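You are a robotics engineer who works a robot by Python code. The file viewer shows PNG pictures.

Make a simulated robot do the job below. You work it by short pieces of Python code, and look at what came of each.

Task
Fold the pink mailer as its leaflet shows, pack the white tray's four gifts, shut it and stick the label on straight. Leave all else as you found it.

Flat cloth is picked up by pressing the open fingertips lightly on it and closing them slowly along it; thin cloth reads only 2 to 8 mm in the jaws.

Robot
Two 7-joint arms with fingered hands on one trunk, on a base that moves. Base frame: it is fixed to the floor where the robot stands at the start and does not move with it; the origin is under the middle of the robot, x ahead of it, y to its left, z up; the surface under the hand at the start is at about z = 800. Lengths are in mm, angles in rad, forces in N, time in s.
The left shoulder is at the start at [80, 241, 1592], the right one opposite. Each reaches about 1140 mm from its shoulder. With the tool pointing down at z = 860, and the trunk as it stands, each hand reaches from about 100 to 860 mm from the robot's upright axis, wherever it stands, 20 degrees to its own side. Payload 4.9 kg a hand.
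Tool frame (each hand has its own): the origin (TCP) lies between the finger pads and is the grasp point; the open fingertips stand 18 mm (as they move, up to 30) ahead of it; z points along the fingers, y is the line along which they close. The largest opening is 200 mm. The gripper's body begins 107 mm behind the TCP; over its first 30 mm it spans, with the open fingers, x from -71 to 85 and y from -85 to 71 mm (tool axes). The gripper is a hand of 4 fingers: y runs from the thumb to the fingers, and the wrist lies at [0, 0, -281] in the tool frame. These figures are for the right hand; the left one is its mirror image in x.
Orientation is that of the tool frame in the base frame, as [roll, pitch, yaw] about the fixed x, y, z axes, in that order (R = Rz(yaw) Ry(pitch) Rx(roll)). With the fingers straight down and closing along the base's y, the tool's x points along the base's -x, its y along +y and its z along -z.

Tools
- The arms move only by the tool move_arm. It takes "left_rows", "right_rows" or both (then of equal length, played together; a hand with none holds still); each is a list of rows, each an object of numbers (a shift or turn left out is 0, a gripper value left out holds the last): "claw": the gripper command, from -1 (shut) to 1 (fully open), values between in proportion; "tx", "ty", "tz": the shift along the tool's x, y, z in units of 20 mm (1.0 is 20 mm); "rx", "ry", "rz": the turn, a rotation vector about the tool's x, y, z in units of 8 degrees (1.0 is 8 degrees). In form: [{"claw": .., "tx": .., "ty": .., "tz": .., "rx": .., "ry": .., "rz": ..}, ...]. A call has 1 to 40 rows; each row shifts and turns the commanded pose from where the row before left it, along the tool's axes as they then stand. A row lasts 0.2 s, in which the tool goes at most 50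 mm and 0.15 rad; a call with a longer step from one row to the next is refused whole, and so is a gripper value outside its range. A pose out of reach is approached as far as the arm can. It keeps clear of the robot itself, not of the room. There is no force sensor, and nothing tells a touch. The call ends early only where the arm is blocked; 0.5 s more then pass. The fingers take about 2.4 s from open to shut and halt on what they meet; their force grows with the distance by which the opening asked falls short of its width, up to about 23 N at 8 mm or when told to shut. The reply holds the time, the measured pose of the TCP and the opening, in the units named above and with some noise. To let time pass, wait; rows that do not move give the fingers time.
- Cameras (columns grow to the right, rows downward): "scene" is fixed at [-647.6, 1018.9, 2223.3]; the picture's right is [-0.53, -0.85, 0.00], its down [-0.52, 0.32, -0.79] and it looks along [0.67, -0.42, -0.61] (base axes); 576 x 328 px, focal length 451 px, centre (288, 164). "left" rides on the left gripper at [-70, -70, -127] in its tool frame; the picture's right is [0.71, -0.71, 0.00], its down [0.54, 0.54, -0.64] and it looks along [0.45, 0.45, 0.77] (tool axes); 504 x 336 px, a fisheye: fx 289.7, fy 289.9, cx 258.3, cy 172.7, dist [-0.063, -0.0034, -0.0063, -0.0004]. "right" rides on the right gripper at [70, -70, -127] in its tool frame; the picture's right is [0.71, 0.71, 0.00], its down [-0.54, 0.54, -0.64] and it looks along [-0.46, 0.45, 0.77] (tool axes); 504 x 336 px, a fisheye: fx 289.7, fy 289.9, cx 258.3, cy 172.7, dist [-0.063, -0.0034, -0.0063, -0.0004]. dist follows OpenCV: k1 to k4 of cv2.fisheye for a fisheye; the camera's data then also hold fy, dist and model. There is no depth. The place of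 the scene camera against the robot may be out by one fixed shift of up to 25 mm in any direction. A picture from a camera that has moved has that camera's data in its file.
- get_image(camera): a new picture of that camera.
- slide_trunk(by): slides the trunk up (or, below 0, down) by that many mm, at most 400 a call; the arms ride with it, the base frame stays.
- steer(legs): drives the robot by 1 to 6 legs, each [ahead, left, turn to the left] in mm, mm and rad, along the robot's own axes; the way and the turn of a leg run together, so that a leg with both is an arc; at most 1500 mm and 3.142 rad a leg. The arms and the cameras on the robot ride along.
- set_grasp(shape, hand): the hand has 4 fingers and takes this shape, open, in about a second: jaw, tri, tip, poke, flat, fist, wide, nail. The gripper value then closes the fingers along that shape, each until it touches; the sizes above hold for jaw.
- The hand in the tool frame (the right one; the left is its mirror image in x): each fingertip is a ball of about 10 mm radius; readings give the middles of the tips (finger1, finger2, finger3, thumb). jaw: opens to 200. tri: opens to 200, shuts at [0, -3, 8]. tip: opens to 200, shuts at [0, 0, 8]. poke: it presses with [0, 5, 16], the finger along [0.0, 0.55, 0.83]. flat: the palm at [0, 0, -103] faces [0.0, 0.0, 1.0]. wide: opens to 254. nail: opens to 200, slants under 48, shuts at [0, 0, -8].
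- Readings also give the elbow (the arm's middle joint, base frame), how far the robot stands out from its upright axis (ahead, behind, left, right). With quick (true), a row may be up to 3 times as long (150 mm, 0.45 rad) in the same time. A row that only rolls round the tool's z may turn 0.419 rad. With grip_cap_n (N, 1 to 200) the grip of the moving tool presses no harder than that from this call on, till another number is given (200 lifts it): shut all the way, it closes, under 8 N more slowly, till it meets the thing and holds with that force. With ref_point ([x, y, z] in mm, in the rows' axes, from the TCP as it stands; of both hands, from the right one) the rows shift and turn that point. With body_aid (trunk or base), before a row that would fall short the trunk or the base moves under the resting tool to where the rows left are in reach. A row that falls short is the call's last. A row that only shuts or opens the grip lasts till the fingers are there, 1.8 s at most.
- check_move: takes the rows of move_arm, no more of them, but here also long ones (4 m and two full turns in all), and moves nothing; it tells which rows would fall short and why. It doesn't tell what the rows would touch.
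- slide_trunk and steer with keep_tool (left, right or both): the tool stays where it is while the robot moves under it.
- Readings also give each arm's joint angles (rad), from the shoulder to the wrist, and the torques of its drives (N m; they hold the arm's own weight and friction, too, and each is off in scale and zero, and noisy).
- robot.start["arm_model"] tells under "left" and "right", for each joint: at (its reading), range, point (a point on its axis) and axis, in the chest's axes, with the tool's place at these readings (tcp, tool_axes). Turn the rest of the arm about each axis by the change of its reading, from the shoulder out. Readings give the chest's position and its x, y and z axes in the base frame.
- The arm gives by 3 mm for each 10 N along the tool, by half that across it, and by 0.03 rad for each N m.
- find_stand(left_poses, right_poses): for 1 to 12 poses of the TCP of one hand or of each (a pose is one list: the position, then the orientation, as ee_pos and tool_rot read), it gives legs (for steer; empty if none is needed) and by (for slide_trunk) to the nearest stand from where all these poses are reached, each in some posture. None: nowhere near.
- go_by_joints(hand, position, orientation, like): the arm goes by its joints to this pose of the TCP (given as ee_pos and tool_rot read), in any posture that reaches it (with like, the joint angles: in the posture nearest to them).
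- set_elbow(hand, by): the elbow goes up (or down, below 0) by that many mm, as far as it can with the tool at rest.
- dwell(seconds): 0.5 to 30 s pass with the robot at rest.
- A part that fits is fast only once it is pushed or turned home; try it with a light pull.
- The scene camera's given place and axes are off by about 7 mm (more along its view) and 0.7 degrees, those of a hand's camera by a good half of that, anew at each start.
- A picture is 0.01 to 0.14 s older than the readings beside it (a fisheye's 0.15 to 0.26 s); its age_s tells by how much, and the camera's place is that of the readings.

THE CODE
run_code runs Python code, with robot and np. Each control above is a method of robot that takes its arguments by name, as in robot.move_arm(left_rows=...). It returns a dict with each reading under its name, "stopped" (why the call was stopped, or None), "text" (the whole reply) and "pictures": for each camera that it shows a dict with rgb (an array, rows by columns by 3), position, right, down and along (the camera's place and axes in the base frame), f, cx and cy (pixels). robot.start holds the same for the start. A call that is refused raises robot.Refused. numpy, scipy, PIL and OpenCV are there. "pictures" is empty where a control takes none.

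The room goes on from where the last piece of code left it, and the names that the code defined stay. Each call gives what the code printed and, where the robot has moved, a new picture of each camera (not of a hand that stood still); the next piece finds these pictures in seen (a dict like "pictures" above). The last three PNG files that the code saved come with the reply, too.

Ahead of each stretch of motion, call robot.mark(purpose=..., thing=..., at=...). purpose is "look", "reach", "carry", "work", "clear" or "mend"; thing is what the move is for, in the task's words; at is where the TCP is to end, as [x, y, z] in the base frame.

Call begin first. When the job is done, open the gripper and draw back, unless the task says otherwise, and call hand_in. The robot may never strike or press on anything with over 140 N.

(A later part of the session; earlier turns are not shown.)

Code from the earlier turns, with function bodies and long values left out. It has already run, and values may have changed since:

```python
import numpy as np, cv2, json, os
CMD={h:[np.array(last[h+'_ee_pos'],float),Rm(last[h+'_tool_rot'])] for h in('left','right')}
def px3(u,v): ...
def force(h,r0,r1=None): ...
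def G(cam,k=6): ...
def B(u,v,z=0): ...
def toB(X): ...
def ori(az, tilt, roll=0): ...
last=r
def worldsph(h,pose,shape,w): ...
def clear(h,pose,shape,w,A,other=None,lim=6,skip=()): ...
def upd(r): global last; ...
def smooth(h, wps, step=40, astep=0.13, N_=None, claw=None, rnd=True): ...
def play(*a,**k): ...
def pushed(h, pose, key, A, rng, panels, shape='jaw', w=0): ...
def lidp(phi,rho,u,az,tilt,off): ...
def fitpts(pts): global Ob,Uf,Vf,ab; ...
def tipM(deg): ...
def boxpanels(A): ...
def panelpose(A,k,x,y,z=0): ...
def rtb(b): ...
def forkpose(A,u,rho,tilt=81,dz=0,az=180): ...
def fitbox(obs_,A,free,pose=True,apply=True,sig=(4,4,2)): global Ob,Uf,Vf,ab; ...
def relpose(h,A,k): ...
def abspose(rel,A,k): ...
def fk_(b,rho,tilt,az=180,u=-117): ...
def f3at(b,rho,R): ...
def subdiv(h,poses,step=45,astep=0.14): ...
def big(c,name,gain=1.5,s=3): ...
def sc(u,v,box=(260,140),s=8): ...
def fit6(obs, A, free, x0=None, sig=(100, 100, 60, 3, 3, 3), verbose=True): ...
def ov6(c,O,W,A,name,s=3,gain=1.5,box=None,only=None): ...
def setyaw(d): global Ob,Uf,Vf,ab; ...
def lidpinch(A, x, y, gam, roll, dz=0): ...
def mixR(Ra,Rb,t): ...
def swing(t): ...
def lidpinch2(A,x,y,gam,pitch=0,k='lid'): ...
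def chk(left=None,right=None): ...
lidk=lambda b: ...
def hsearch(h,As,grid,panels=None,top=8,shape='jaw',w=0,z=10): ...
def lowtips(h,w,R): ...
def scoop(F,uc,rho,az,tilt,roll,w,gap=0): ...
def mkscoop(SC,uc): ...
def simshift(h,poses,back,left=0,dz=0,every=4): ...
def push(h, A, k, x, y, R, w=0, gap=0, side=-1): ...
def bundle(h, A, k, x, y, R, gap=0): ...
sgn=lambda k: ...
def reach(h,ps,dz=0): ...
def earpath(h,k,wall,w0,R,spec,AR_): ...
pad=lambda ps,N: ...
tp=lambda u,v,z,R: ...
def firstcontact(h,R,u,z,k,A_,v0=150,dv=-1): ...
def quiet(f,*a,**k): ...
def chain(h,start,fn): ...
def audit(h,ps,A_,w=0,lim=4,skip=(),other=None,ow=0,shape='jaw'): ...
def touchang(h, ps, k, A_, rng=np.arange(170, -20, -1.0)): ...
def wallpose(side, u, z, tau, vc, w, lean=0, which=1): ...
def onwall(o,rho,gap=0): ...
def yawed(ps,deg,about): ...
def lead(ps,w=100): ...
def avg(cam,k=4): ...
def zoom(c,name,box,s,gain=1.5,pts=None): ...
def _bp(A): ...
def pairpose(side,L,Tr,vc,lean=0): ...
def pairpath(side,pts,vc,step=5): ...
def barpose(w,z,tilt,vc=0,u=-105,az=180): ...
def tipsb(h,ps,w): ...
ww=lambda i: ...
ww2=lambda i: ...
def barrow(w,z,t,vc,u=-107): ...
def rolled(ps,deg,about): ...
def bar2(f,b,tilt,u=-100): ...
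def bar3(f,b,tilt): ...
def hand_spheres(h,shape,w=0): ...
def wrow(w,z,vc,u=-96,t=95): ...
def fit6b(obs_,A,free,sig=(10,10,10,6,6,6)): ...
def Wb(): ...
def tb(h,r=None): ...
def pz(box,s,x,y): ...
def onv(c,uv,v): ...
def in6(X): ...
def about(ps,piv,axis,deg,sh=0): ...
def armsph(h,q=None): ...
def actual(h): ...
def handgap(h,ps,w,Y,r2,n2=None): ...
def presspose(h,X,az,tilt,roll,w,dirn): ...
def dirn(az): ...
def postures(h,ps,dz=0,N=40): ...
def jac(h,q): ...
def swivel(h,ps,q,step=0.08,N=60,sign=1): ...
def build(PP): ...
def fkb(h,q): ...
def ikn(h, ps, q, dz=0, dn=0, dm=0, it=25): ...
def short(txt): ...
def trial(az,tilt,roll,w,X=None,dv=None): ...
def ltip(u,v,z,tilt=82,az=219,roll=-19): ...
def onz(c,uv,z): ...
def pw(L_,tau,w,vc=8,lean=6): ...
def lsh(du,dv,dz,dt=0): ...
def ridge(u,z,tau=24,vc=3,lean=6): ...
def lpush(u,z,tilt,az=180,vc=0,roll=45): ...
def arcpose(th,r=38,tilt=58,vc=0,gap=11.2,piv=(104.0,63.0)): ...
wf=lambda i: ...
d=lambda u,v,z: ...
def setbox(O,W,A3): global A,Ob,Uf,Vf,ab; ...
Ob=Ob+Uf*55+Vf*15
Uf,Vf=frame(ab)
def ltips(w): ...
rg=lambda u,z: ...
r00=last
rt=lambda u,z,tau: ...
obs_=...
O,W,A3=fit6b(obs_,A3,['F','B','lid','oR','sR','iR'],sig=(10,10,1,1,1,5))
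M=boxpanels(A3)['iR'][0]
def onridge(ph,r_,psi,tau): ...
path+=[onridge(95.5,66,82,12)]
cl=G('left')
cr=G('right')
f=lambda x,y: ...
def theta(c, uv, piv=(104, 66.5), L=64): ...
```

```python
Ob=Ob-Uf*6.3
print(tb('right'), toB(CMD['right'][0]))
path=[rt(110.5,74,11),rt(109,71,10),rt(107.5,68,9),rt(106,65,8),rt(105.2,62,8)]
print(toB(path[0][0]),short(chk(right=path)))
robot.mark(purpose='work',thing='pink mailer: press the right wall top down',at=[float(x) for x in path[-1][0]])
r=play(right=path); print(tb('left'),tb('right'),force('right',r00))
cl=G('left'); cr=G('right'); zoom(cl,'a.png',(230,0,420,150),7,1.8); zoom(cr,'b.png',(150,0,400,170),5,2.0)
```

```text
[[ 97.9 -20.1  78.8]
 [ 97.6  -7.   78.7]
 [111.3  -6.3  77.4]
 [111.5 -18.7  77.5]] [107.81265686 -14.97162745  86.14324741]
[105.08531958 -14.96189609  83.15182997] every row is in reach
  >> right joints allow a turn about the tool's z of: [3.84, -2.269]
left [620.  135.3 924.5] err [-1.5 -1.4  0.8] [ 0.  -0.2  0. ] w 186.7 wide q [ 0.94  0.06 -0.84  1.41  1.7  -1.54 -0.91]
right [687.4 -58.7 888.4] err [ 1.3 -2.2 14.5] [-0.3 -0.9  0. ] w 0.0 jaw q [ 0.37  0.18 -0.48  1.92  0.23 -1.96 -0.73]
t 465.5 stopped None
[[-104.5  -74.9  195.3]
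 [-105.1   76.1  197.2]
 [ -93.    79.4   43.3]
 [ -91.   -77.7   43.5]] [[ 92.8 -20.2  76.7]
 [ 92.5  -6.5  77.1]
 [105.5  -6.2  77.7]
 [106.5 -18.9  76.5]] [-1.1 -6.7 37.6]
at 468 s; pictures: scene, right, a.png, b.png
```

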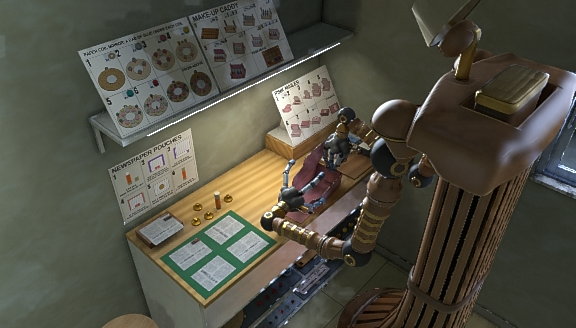

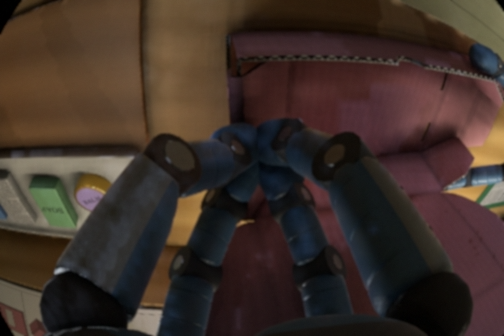

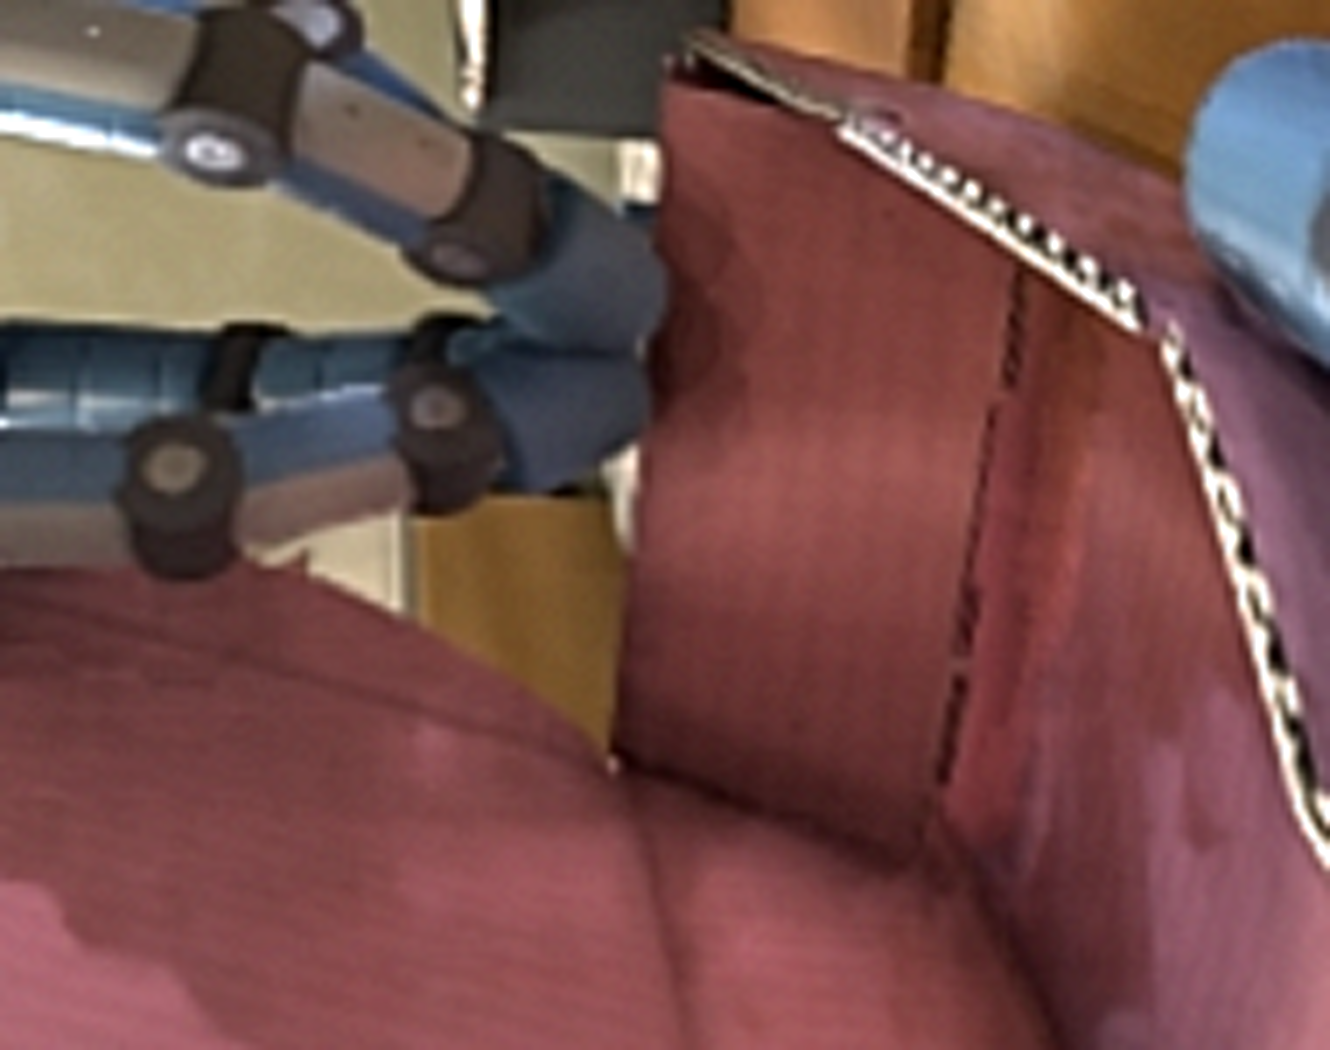

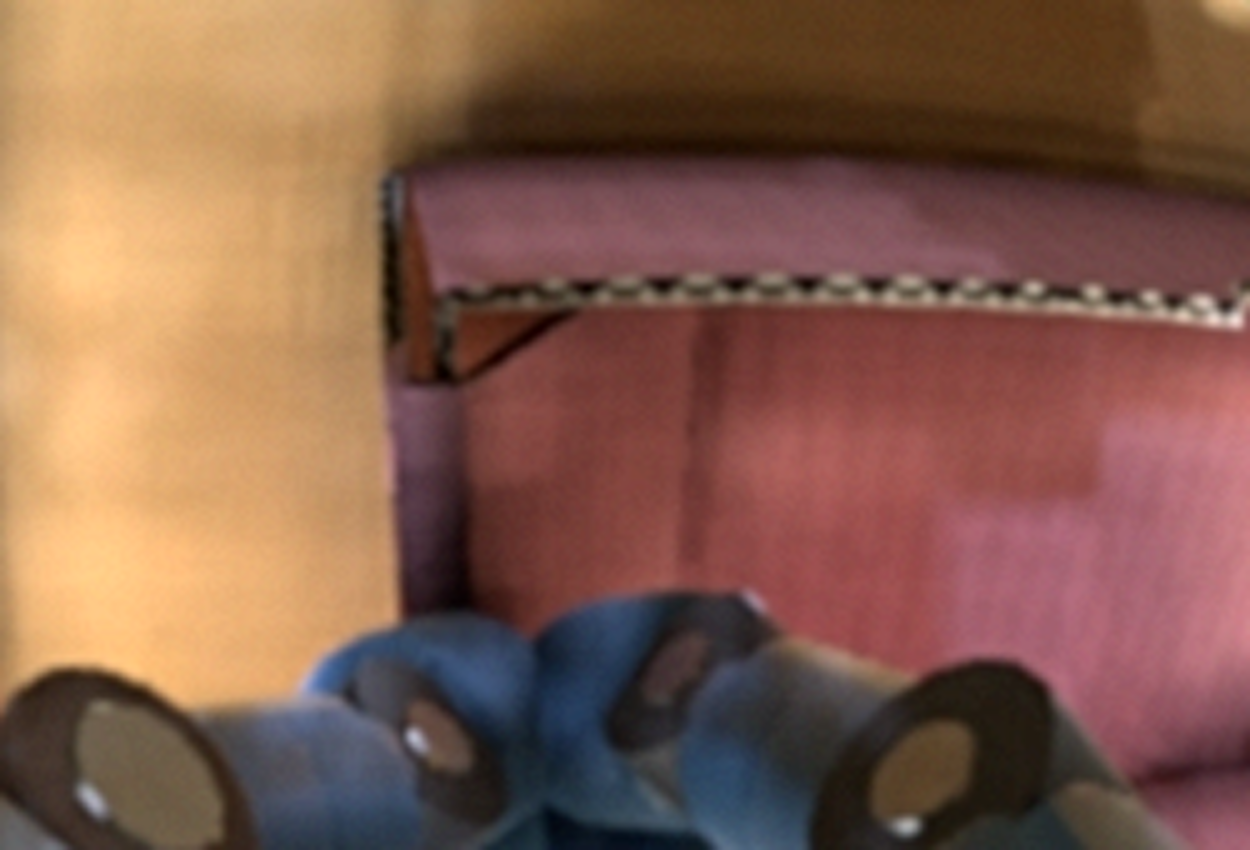

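```python
for nme,xy,z in [('base corner',(393,178),-1),('outer top',(398,340),62),('strip outer',(398,500),62.5),('ridge',(463,400),65),('ridge',(468,590),65),('F corner',(448,298),63)]:
    print(nme,onz(cr,f(*xy),z).round(1))
print(theta(cr,f(690,450),(102,64)), toB(cr['position']))
fl=lambda x,y:(230+(x+.5)/7-.5,(y+.5)/7-.5)
print('foot back corner',onv(cl,fl(925,868),64).round(1),'ridge back',onv(cl,fl(612,752),64).round(1),'lid hinge',onv(cl,fl(635,790),67).round(1))
print('tab',onv(cl,fl(945,785),49).round(1),onv(cl,fl(968,595),21.5).round(1))
print(last['chest position'],last['chest axes'],r00['chest position'])
```

```text
base corner [109.7 -59.   -1. ]
outer top [111.9 -61.8  62. ]
strip outer [112.5 -42.2  62.5]
ridge [105.5 -55.7  65. ]
ridge [105.2 -31.1  65. ]
F corner [106.8 -66.8  63. ]
33.75 [ 116.80869683 -125.9486923   198.3146246 ]
foot back corner [67.6 64.  13.1] ridge back [101.7  64.   65.3] lid hinge [93.  67.  61.6]
tab [70.3 49.  11.6] [90.8 21.5  7. ]
[66.2, -45.5, 1436.0] [[0.9682, 0.25, -0.0002], [-0.25, 0.9682, -0.0004], [0.0001, 0.0004, 1.0]] [70.8, -43.4, 1435.9]
at 468 s; pictures: none, as the robot has not moved
```

```python
path=[rt(104,59,7),rt(103,56,6.5),rt(102,53,6)]
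print(short(chk(right=path)))
r=play(right=path); print(tb('left'),tb('right'),force('right',r00))
cl=G('left'); cr=G('right'); zoom(cl,'a.png',(230,0,420,150),7,1.8); zoom(cr,'b.png',(150,0,400,170),5,2.0)
```

```text
every row is in reach
  >> right joints allow a turn about the tool's z of: [3.84, -2.269]
left [619.8 135.8 925. ] err [-1.7 -0.9  1.3] [-0.  -0.2  0. ] w 186.9 wide q [ 0.94  0.06 -0.84  1.41  1.7  -1.54 -0.91]
right [686.7 -55.5 884.6] err [ 2.  -2.2 20. ] [-0.5 -1.2 -0.3] w 0.0 jaw q [ 0.36  0.17 -0.5   1.92  0.18 -1.94 -0.72]
t 470.7 stopped None
[[-105.1  -75.   195.7]
 [-105.7   76.1  197.8]
 [ -91.4   77.9   44.8]
 [ -92.1  -80.7   42.2]] [[ 89.9 -19.5  72.5]
 [ 89.7  -5.7  73. ]
 [102.2  -5.5  73.1]
 [102.5 -17.8  72.5]] [ 0.8 -6.2 52.5]
at 473 s; pictures: scene, a.png, b.png
```

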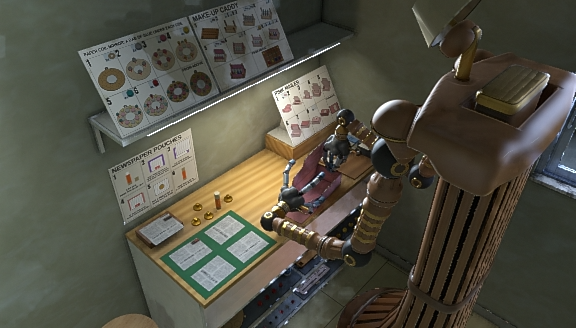

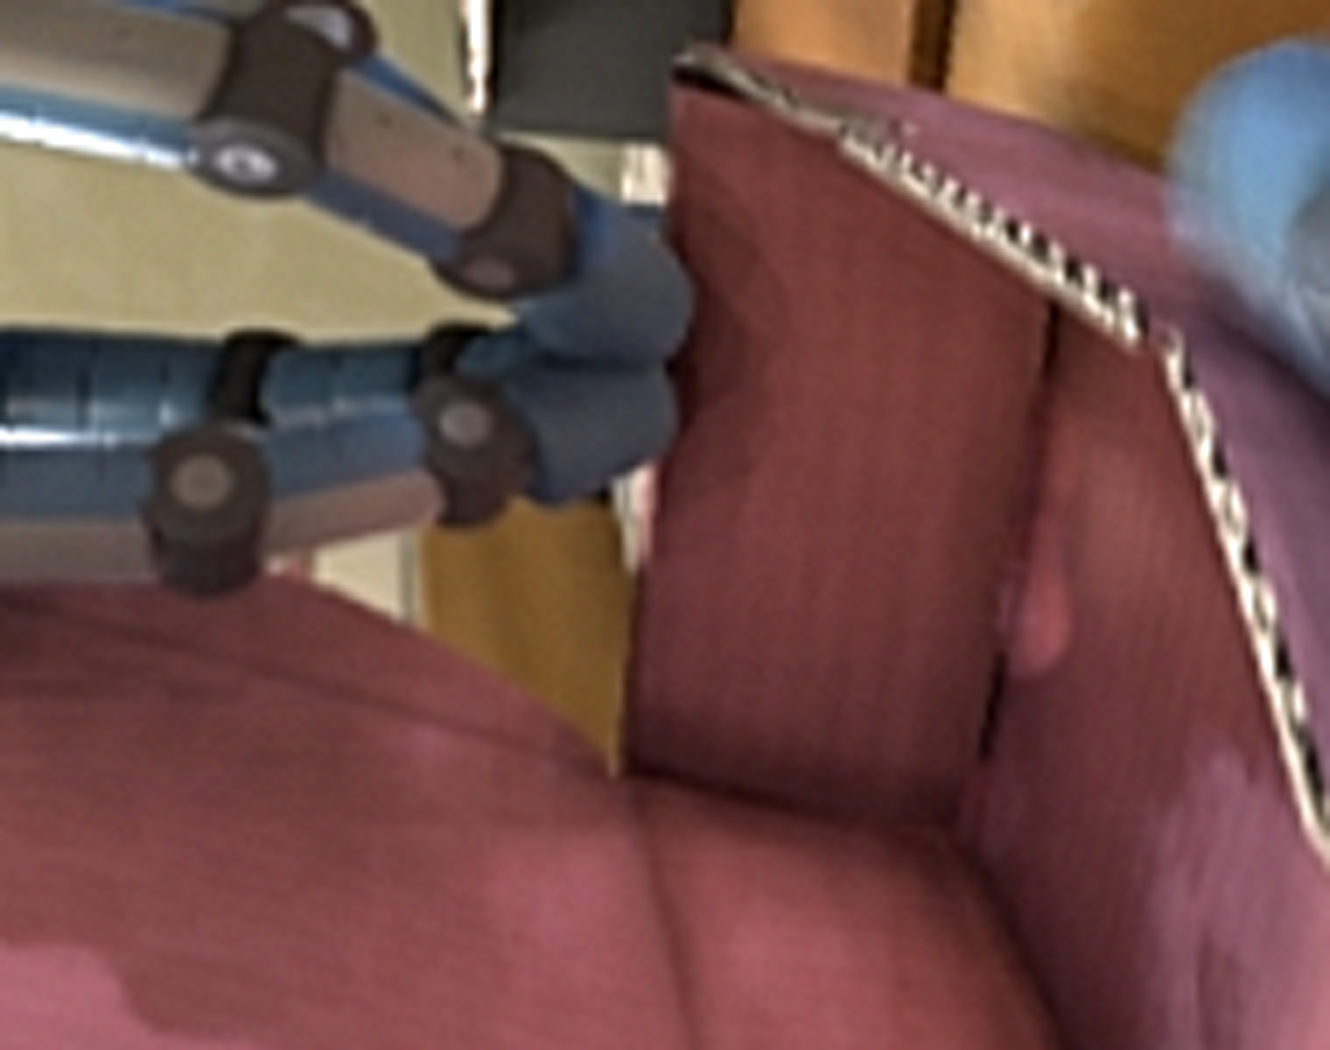

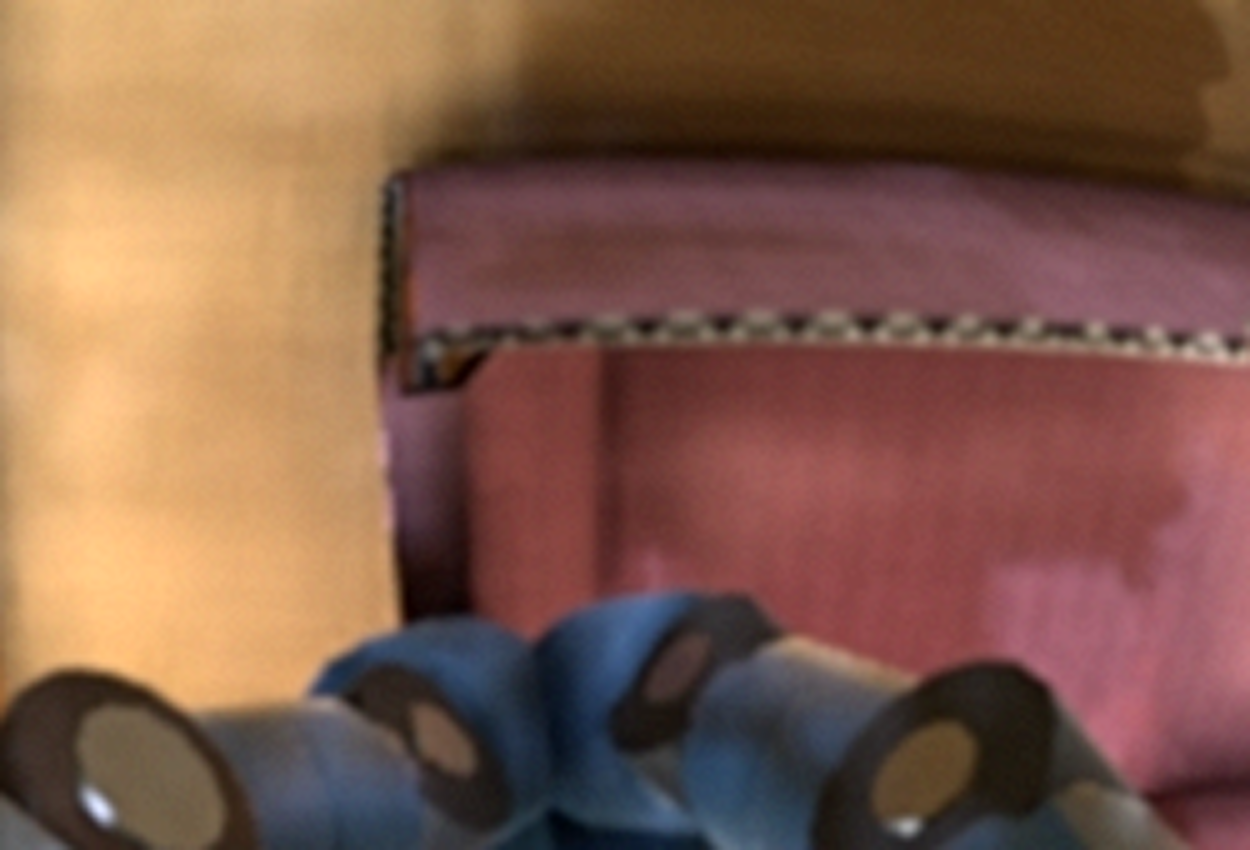

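```python
for nme,xy,z in [('base corner',(395,178),-1),('outer top',(388,350),62),('strip outer',(388,500),62.5),('ridge',(467,400),63),('ridge',(472,590),63),('F corner',(425,345),63)]:
    print(nme,onz(cr,f(*xy),z).round(1))
print(theta(cr,f(600,450),(101,62)))
print('foot back corner',onv(cl,fl(955,825),64).round(1),'ridge back',onv(cl,fl(622,765),64).round(1),'lid hinge',onv(cl,fl(640,800),67).round(1))
print('tab',onv(cl,fl(988,755),49).round(1),onv(cl,fl(1002,655),21.5).round(1))
A=dict(A3,F=88,B=88,oR=90,sR=85,iR=76,lid=11,eFL=35,eBL=25)
Y,r2,n2=actual('right')
for tilt in (55,60,64):
    for z in (24,28):
        ps=lpush(91.2,z,tilt,180,0,45); print(tilt,z,clear('left',ps,'jaw',0,dict(A,sR=90,iR=90),lim=6,skip=('iR','eFR','eBR'))[:4],handgap('left',ps,0,Y,r2,n2))
```

```text
base corner [109.2 -60.8  -1. ]
outer top [110.2 -63.7  62. ]
strip outer [111.  -45.9  62.5]
ridge [102.4 -57.9  63. ]
ridge [102.3 -33.6  63. ]
F corner [106.5 -64.6  63. ]
19.75
foot back corner [83.8 64.   3.1] ridge back [95.9 64.  63.7] lid hinge [88.4 67.  60.8]
tab [83.3 49.  -0.3] [64.2 21.5  7.4]
55 24 [('lid', 'palm', -9), ('dL', 'wrist', 1), ('base', 'thtip', 2), ('base', 'f3tip', 2)] (4, 'f1m', 'f1tip')
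55 28 [('lid', 'palm', -10), ('dL', 'wrist', 2)] (1, 'f1m', 'f1tip')
60 24 [('lid', 'palm', -7), ('dL', 'wrist', 0), ('base', 'thm', 2), ('base', 'thtip', 2)] (7, 'f1m', 'f1tip')
60 28 [('lid', 'palm', -8), ('dL', 'wrist', 0), ('base', 'thd', 6), ('base', 'f3tip', 6)] (4, 'f1m', 'f1tip')
64 24 [('lid', 'palm', -6), ('base', 'thm', 0), ('base', 'f3m', 0), ('base', 'thd', 0)] (9, 'f1m', 'f1tip')
64 28 [('lid', 'palm', -6), ('F', 'palm', 2), ('B', 'palm', 2), ('base', 'thm', 4)] (7, 'f1m', 'f1tip')
at 473 s; pictures: none, as the robot has not moved
```

```python
p0,R0_=CMD['left']; Ar=dict(A,F=84,B=84)
pathL=[(p0+d(-2,0,2),R0_,228/127-1),(p0+d(-10,0,4),R0_),(p0+d(-32,0,5),R0_),(p0+d(-62,-2,6),R0_),(p0+d(-88,-5,8),R0_),(p0+d(-100,-8,12),R0_,-1)]
p1=pathL[-1][0]
for t in np.linspace(0,1,11)[1:]: pathL.append((p1+d(22*t**3,-12*t,18*t),mixR(R0_,ori(180,68,45),t)))
ws=[205,222,228,228,228,228]+[228]*10
for q,w_ in list(zip(pathL,ws)): print(toB(q[0]).round(),clear('left',q[:2],'wide',w_,Ar,lim=8)[:2],clear('left',q[:2],'wide',140,Ar,lim=8)[:2] if toB(q[0])[0]<-180 else '')
print(short(chk(left=pathL)))
```

```text
[-106.    2.  123.] [('F', 'thd', -8), ('eFL', 'thd', -8)] 
[-114.    2.  125.] [('F', 'thd', -1), ('F', 'thtip', -1)] 
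[-136.    2.  126.] [] 
[-166.   -0.  127.] [] 
[-192.   -3.  129.] [] []
[-204.   -6.  133.] [] []
[-204.   -7.  134.] [] []
[-204.   -8.  136.] [] []
[-203.  -10.  138.] [] []
[-202.  -11.  140.] [] []
[-201.  -12.  142.] [] []
[-199.  -13.  143.] [] []
[-196.  -14.  145.] [] []
[-192.  -16.  147.] [] []
[-188.  -17.  149.] [] []
[-182.  -18.  151.] [] []
every row is in reach
at 475 s; pictures: scene
```

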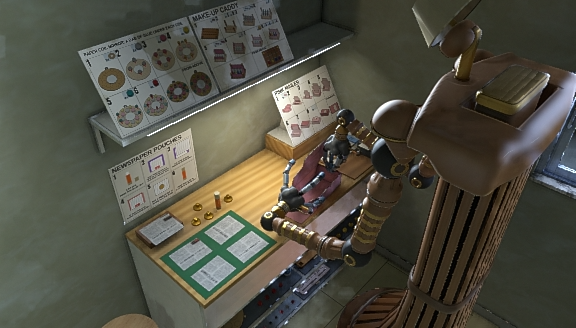

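```python
robot.mark(purpose='reach',thing='pink mailer: right inner wall',at=[float(x) for x in lpush(80,27,60)[0]])
r=play(left=pathL); print(tb('left'),tb('right'),force('right',r00))
cr=G('right'); zoom(cr,'b.png',(150,0,400,170),5,2.0)
```

```text
>> left joints allow a turn about the tool's z of: [2.269, -3.491]
left [570.6 197.9 953.6] err [-1.8 -2.6 -0.1] [-0.2  0.  -0.1] w 141.9 wide q [ 1.01 -0.   -0.72  1.84  1.23 -1.79 -0.58]
right [687.3 -54.  884.7] err [ 2.6 -0.7 20.1] [-0.5 -1.2 -0.3] w 0.0 jaw q [ 0.36  0.17 -0.5   1.92  0.18 -1.94 -0.72]
t 479.4 stopped None
[[-153.5  -73.3  196.6]
 [-152.1   34.8  199. ]
 [-193.4   35.6   95.1]
 [-194.5  -80.    92.6]] [[ 88.8 -18.4  72.6]
 [ 88.6  -4.6  73.1]
 [100.   -3.4  73.5]
 [101.3 -16.6  72.6]] [ 0.5 -4.  51.2]
at 481 s; pictures: scene, left, b.png
```

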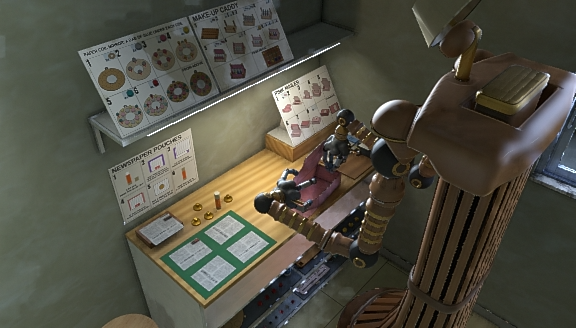

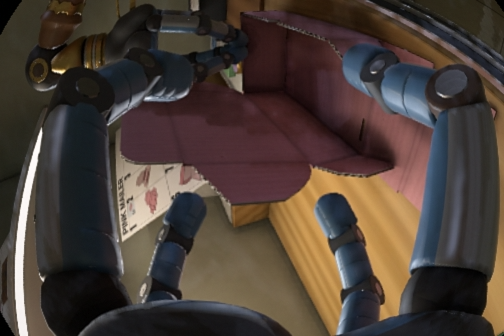

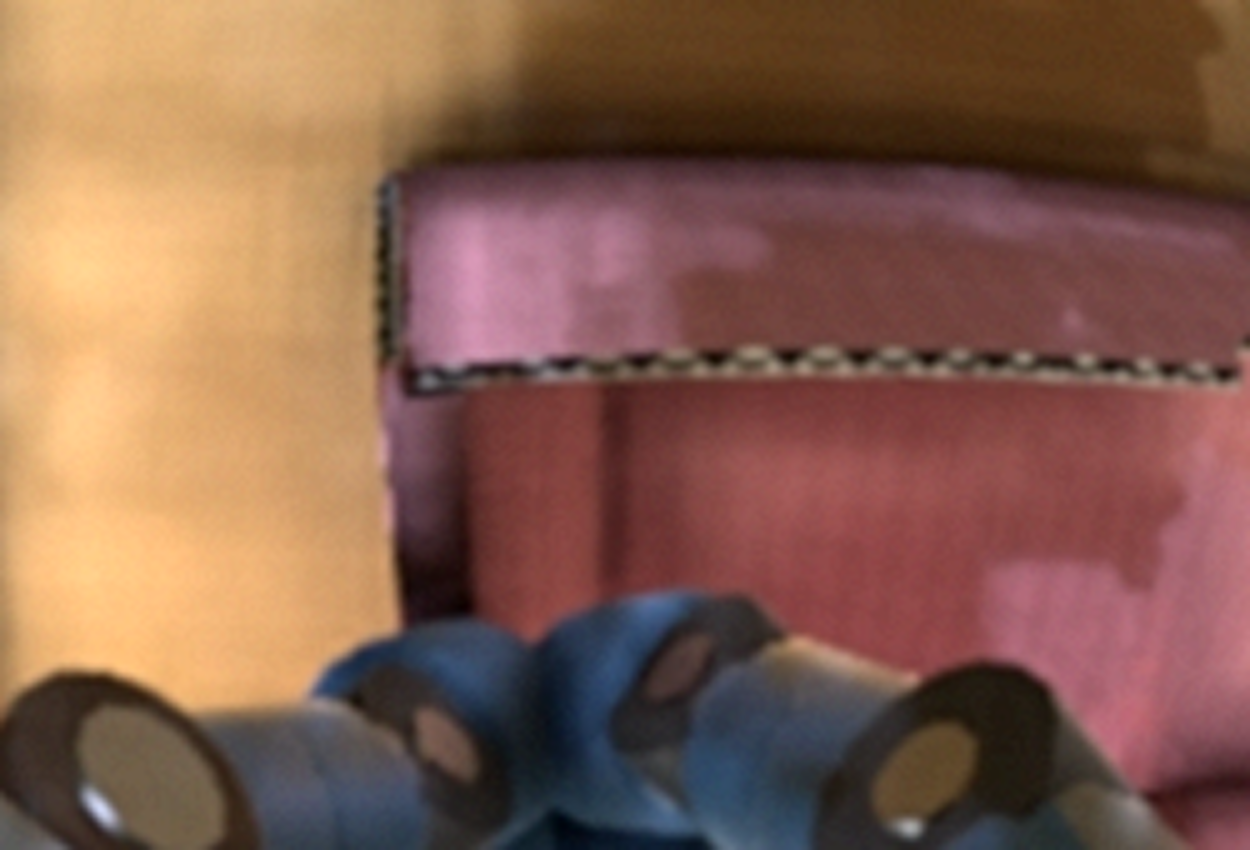

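```python
upd(robot.dwell(seconds=0.5)); print(last['left_grip_width'],last['left_fingertips'],tb('left'))
cl=G('left'); zoom(cl,'a.png',(0,0,504,336),3,1.6)
```

```text
23.0 [[-21.3, 0.0, 8.0], [-0.2, 19.4, 8.4], [27.1, -0.5, 8.2], [-0.6, -21.1, 7.5]] [[-167.1  -35.8  161.7]
 [-167.1   -7.2  160.4]
 [-179.7   -2.   129.5]
 [-178.6  -36.1  134.5]]
at 484 s; pictures: scene, left, a.png
```

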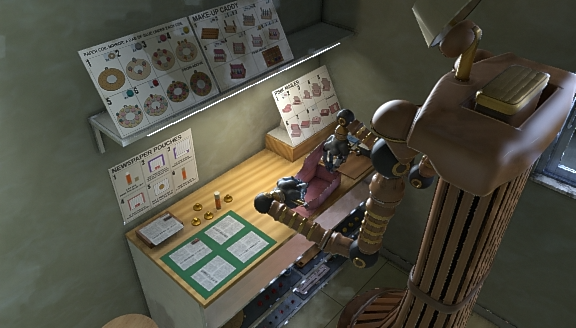

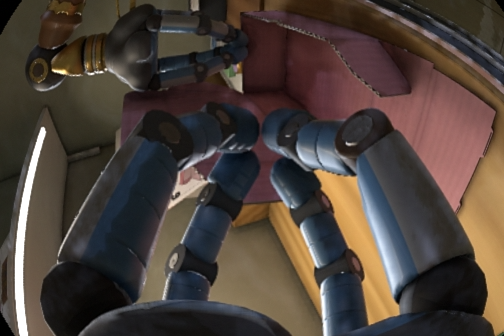

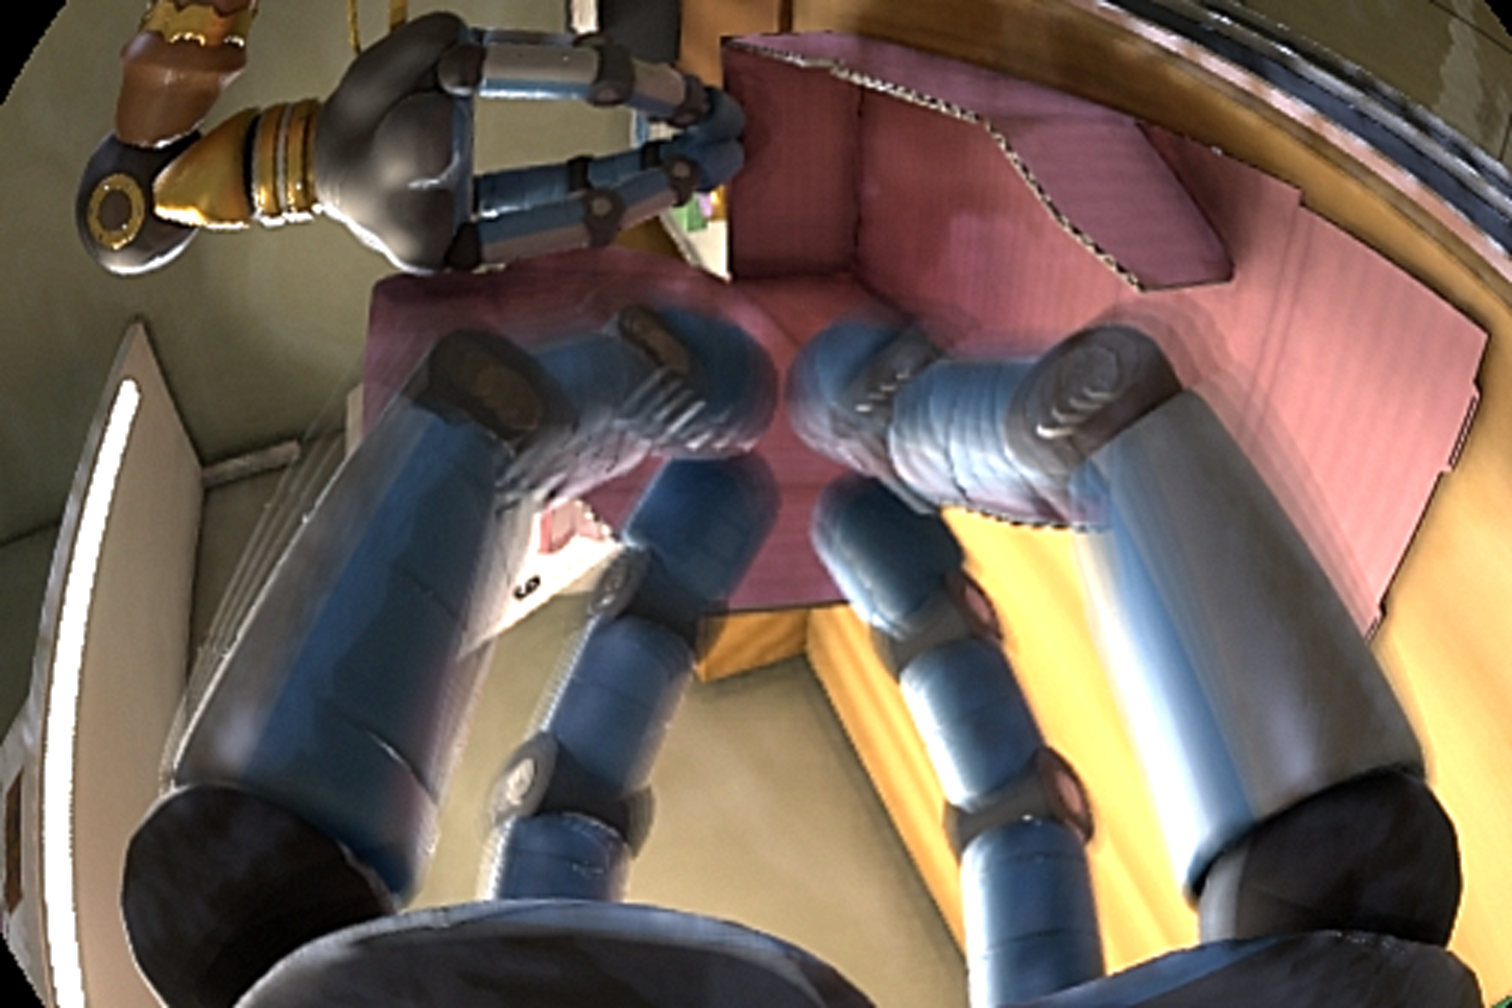

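```python
A=dict(A,F=93,B=92,lid=11)
Rr=rt(103.5,73.5,17); Y,r2,n2=worldsph('right',Rr,'jaw',0)
res=[]
for tilt in (52,56,60):
  for az in (180,184,188):
    for vc in (-3,0,4,8):
      for z in (24.5,):
        ps=lpush(91.2,z,tilt,az,vc,45); c=clear('left',ps,'jaw',0,dict(A,sR=90,iR=90),lim=12,skip=('iR','eFR','eBR','oR','sR'))
        g=lambda ks:min([x[2] for x in c if x[0] in ks]+[12])
        res.append((tilt,az,vc,g(('F','eFL')),g(('B','eBL')),g(('lid','dL','tuck')),g(('base',)),handgap('left',ps,0,Y,r2,n2)[0]))
for x in res: print(x)
```

```text
(52, 180, -3, 7, 12, -16, 3, 2)
(52, 180, 0, 10, 11, -19, 3, 1)
(52, 180, 4, 12, 7, -23, 3, 1)
(52, 180, 8, 12, 4, -26, 3, 2)
(52, 184, -3, 0, 12, -8, 3, 1)
(52, 184, 0, 2, 12, -11, 3, 0)
(52, 184, 4, 5, 12, -14, 3, 0)
(52, 184, 8, 9, 12, -18, 3, 0)
(52, 188, -3, -7, 12, 1, 3, 0)
(52, 188, 0, -5, 12, -2, 3, -1)
(52, 188, 4, -2, 12, -6, 3, -2)
(52, 188, 8, 1, 12, -10, 3, -2)
(56, 180, -3, 3, 8, -14, 3, 5)
(56, 180, 0, 5, 6, -17, 3, 4)
(56, 180, 4, 8, 3, -21, 3, 4)
(56, 180, 8, 11, 0, -25, 3, 5)
(56, 184, -3, -5, 12, -5, 3, 4)
(56, 184, 0, -2, 12, -8, 3, 3)
(56, 184, 4, 2, 9, -12, 3, 3)
(56, 184, 8, 4, 6, -16, 3, 3)
(56, 188, -3, -14, 12, 4, 3, 3)
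(56, 188, 0, -11, 12, 1, 3, 2)
(56, 188, 4, -7, 12, -3, 3, 1)
(56, 188, 8, -3, 12, -7, 3, 1)
(60, 180, -3, -3, 3, -12, 2, 7)
(60, 180, 0, -1, 0, -15, 2, 7)
(60, 180, 4, 2, -3, -19, 2, 7)
(60, 180, 8, 6, -6, -23, 2, 8)
(60, 184, -3, -9, 11, -3, 2, 6)
(60, 184, 0, -8, 8, -6, 2, 6)
(60, 184, 4, -5, 4, -9, 2, 6)
(60, 184, 8, -2, 1, -13, 2, 6)
(60, 188, -3, -15, 12, 7, 2, 6)
(60, 188, 0, -13, 12, 4, 2, 5)
(60, 188, 4, -10, 12, 0, 2, 4)
(60, 188, 8, -8, 9, -4, 2, 4)
at 484 s; pictures: none, as the robot has not moved
```

```python
lp=lambda u,z,vc=3.5: lpush(u,z,56,183,vc,45)
pathL=smooth('left',[(B(-90,-22,138),ori(182,60,45)),lp(5,88,-10),lp(45,48,0),lp(69,28)],step=32)
for i,q in enumerate(pathL): print(toB(q[0]).round(),clear('left',q[:2],'jaw',0,A,lim=5)[:3],handgap('left',q[:2],0,*actual('right')))
print(short(chk(left=pathL+[lp(95,25)])))
```

```text
[-150.  -21.  149.] [] (175, 'f1tip', 'palm')
[-119.  -22.  144.] [] (148, 'f1tip', 'palm')
[-90. -22. 138.] [] (124, 'f1tip', 'palm')
[-62. -20. 127.] [] (101, 'f1tip', 'f1p')
[-36. -16. 110.] [('dL', 'palm', -7)] (77, 'f1tip', 'f1m')
[-11. -11.  91.] [('dL', 'palm', -13), ('lid', 'palm', -7), ('tuck', 'palm', -4)] (57, 'f2tip', 'f2m')
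[11. -6. 70.] [('dL', 'palm', -15), ('lid', 'palm', -14), ('tuck', 'palm', -7)] (41, 'f2tip', 'f2d')
[32. -1. 48.] [('lid', 'palm', -16), ('dL', 'palm', -11), ('lid', 'f2p', 1)] (30, 'f1tip', 'f2tip')
[56.  3. 28.] [('lid', 'palm', -15), ('dL', 'palm', 1), ('lid', 'f2p', 2)] (18, 'f1m', 'f1tip')
every row is in reach
at 484 s; pictures: scene
```

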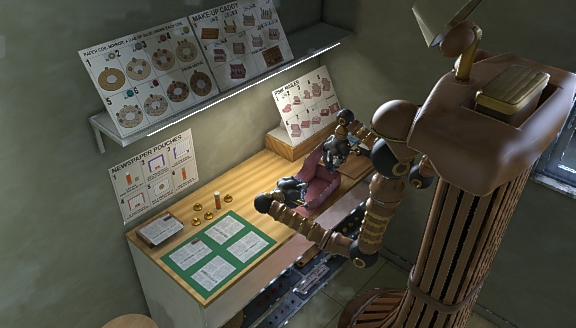

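```python
pathL=smooth('left',[(B(-90,-32,138),ori(186,58,45)),lpush(0,98,54,192,-18,45),lpush(42,60,54,188,-3,45),lp(69,28)],step=30)
for i,q in enumerate(pathL): print(toB(q[0]).round(),clear('left',q[:2],'jaw',0,A,lim=5)[:3],handgap('left',q[:2],0,*actual('right')))
print(short(chk(left=pathL+[lp(95,25)])))
```

```text
[-153.  -25.  149.] [] (178, 'f1tip', 'palm')
[-125.  -29.  145.] [] (152, 'f1tip', 'palm')
[-98. -32. 140.] [] (130, 'f1tip', 'palm')
[-72. -32. 132.] [] (109, 'f1tip', 'f1p')
[-46. -28. 120.] [] (84, 'f1tip', 'f1p')
[-22. -23. 105.] [] (63, 'f1tip', 'f1m')
[ -0. -17.  89.] [] (46, 'f1tip', 'f1m')
[20. -8. 70.] [('lid', 'palm', -2), ('dL', 'palm', -2), ('tuck', 'palm', 3)] (33, 'f1d', 'f1m')
[39. -2. 50.] [('lid', 'palm', -9), ('dL', 'palm', -3)] (23, 'f1d', 'f2tip')
[56.  3. 28.] [('lid', 'palm', -15), ('dL', 'palm', 1), ('lid', 'f2p', 2)] (18, 'f1m', 'f1tip')
every row is in reach
at 484 s; pictures: scene
```

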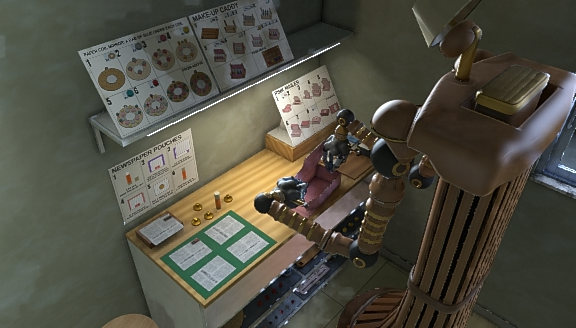

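```python
pathL[0]=pathL[0]+(-1,)
r=play(left=pathL,grip_cap_n=200); rL0=last; print(tb('left'),tb('right'),force('right',r00))
cl=G('left'); cr=G('right'); zoom(cl,'a.png',(150,20,400,220),5,1.8); zoom(cr,'b.png',(150,0,400,170),5,2.0)
```

```text
>> left joints allow a turn about the tool's z of: [2.967, -3.316]
left [686.6 -11.  833.4] err [ 1.3 -1.3  2.1] [ 0.2 -0.4  0.1] w 0.0 wide q [ 0.71  0.2  -1.16  1.56  1.01 -1.08 -0.32]
right [687.4 -53.9 884.6] err [ 2.7 -0.6 20. ] [-0.4 -1.2 -0.3] w 0.0 jaw q [ 0.36  0.17 -0.5   1.92  0.19 -1.94 -0.72]
t 486.9 stopped None
[[70.4 -2.  30.9]
 [67.6  9.4 29.3]
 [59.9 10.6 18.2]
 [61.1 -2.  20.6]] [[ 88.6 -17.   72.8]
 [ 87.5  -5.4  72.9]
 [ 99.9  -3.3  73.4]
 [101.3 -16.5  72.5]] [ 0.6 -2.6 50.9]
at 487 s; pictures: scene, left, a.png, b.png
```

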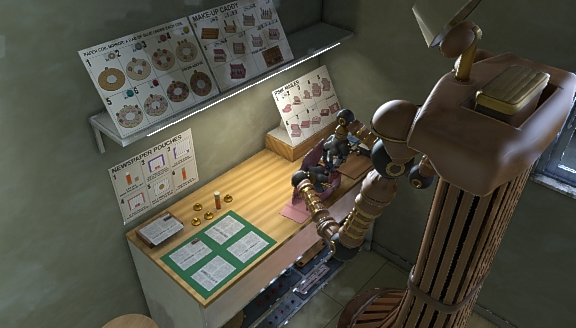

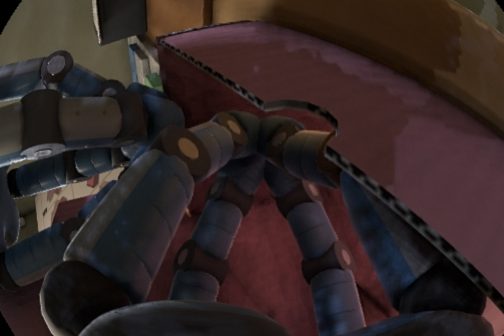

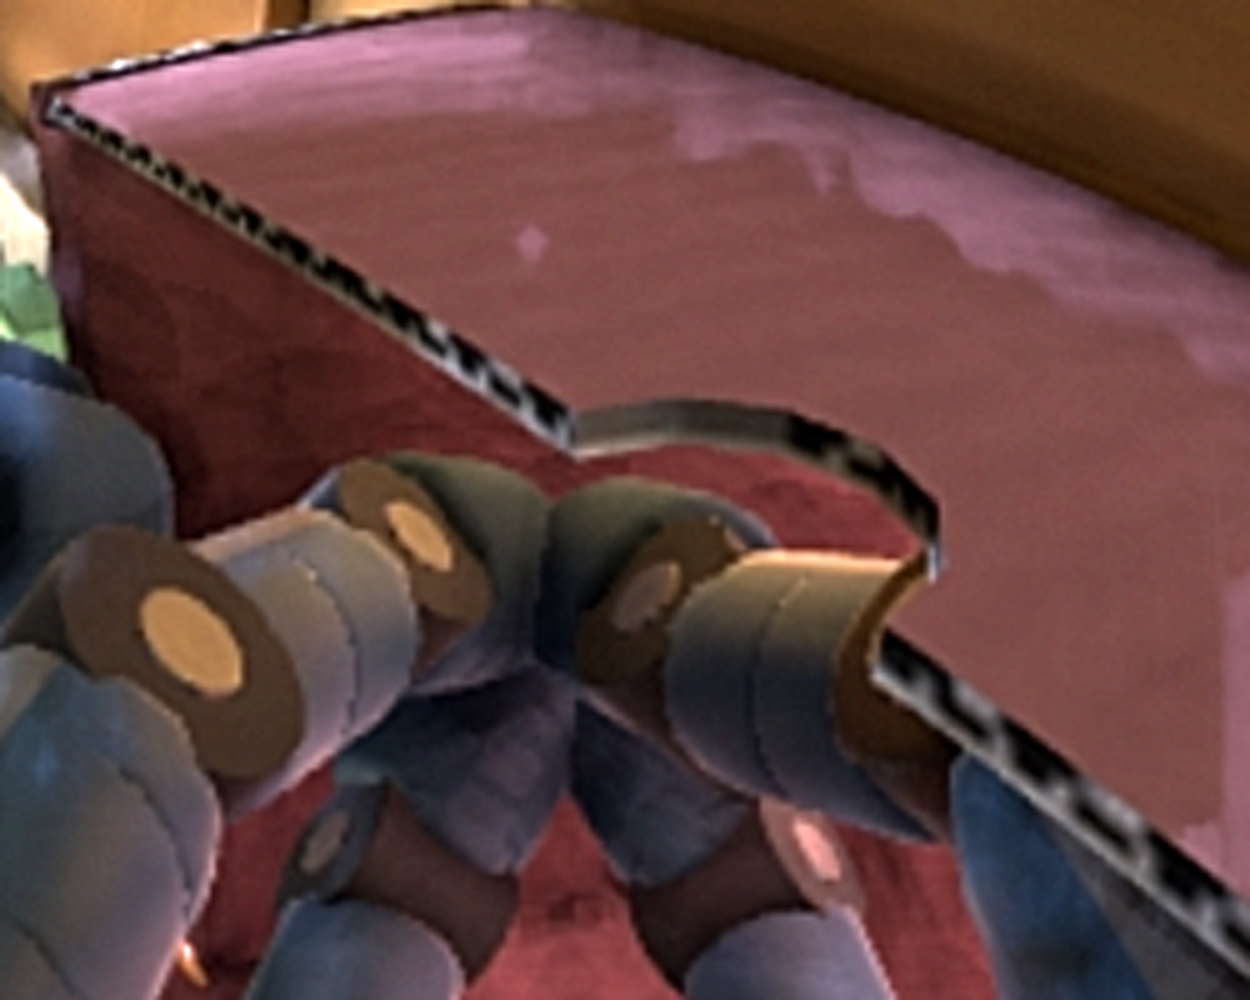

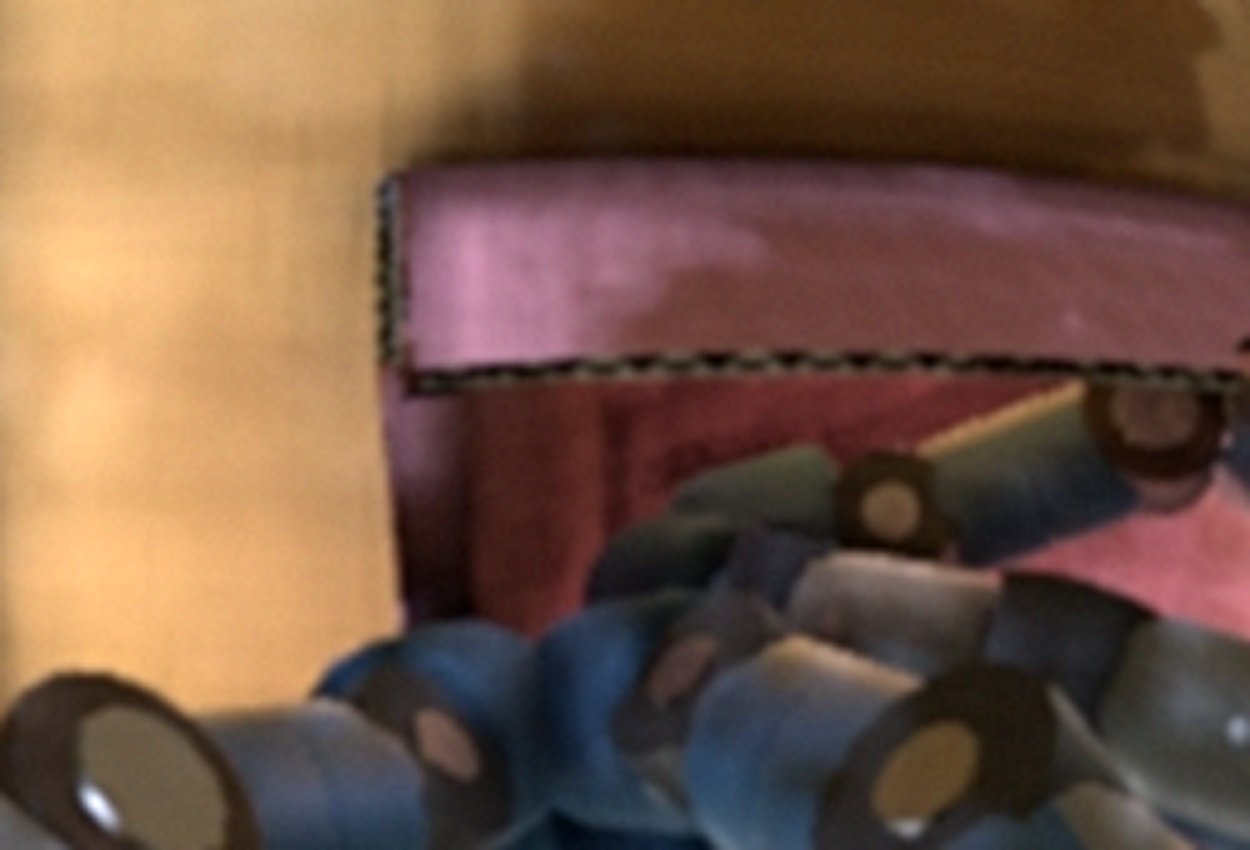

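```python
pathL=[lp(u,24.5) for u in (74,78,80,82,84,86,88,90)]
pathR=[rt(102,53,6),rt(102.4,55,8),rt(103,58,11),rt(103.6,61,14),rt(104.2,63,16),rt(104.5,64,17),rt(104.5,64.5,17),rt(104.5,65,17)]
print(short(chk(left=pathL,right=pathR)))
robot.mark(purpose='work',thing='pink mailer: press the right inner wall out to its slots',at=[float(x) for x in lp(96,24.5)[0]])
r=play(left=pathL,right=pathR); print(tb('left'),tb('right'),force('right',r00),force('left',rL0))
cl=G('left'); cr=G('right'); zoom(cl,'a.png',(150,20,400,220),5,1.8); zoom(cr,'b.png',(150,0,400,170),5,2.0)
```

```text
every row is in reach
  >> left joints allow a turn about the tool's z of: [2.967, -3.316]
  >> right joints allow a turn about the tool's z of: [3.84, -2.269]
left [694.5 -29.9 828.1] err [ 1.  -0.9  0.3] [-0.1 -0.3 -0.1] w 0.0 wide q [ 0.65  0.22 -1.16  1.53  1.03 -1.03 -0.3 ]
right [687.8 -57.7 877.4] err [ 1.5 -0.4 -0.3] [-0.1  0.2 -0.1] w 0.0 jaw q [ 0.4   0.17 -0.42  1.87  0.4  -1.94 -0.77]
t 488.8 stopped None
[[90.9 -2.3 25.6]
 [88.1  9.2 24.1]
 [79.6 11.4 12.5]
 [82.5 -2.2 15.7]] [[ 90.8 -19.9  67.8]
 [ 90.2  -5.5  67.4]
 [103.7  -6.4  64.4]
 [103.4 -18.1  64.7]] [ 3.1 -3.3  1.8] [-1.9  5.5 -0.6]
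at 489 s; pictures: scene, right, left, a.png, b.png
```

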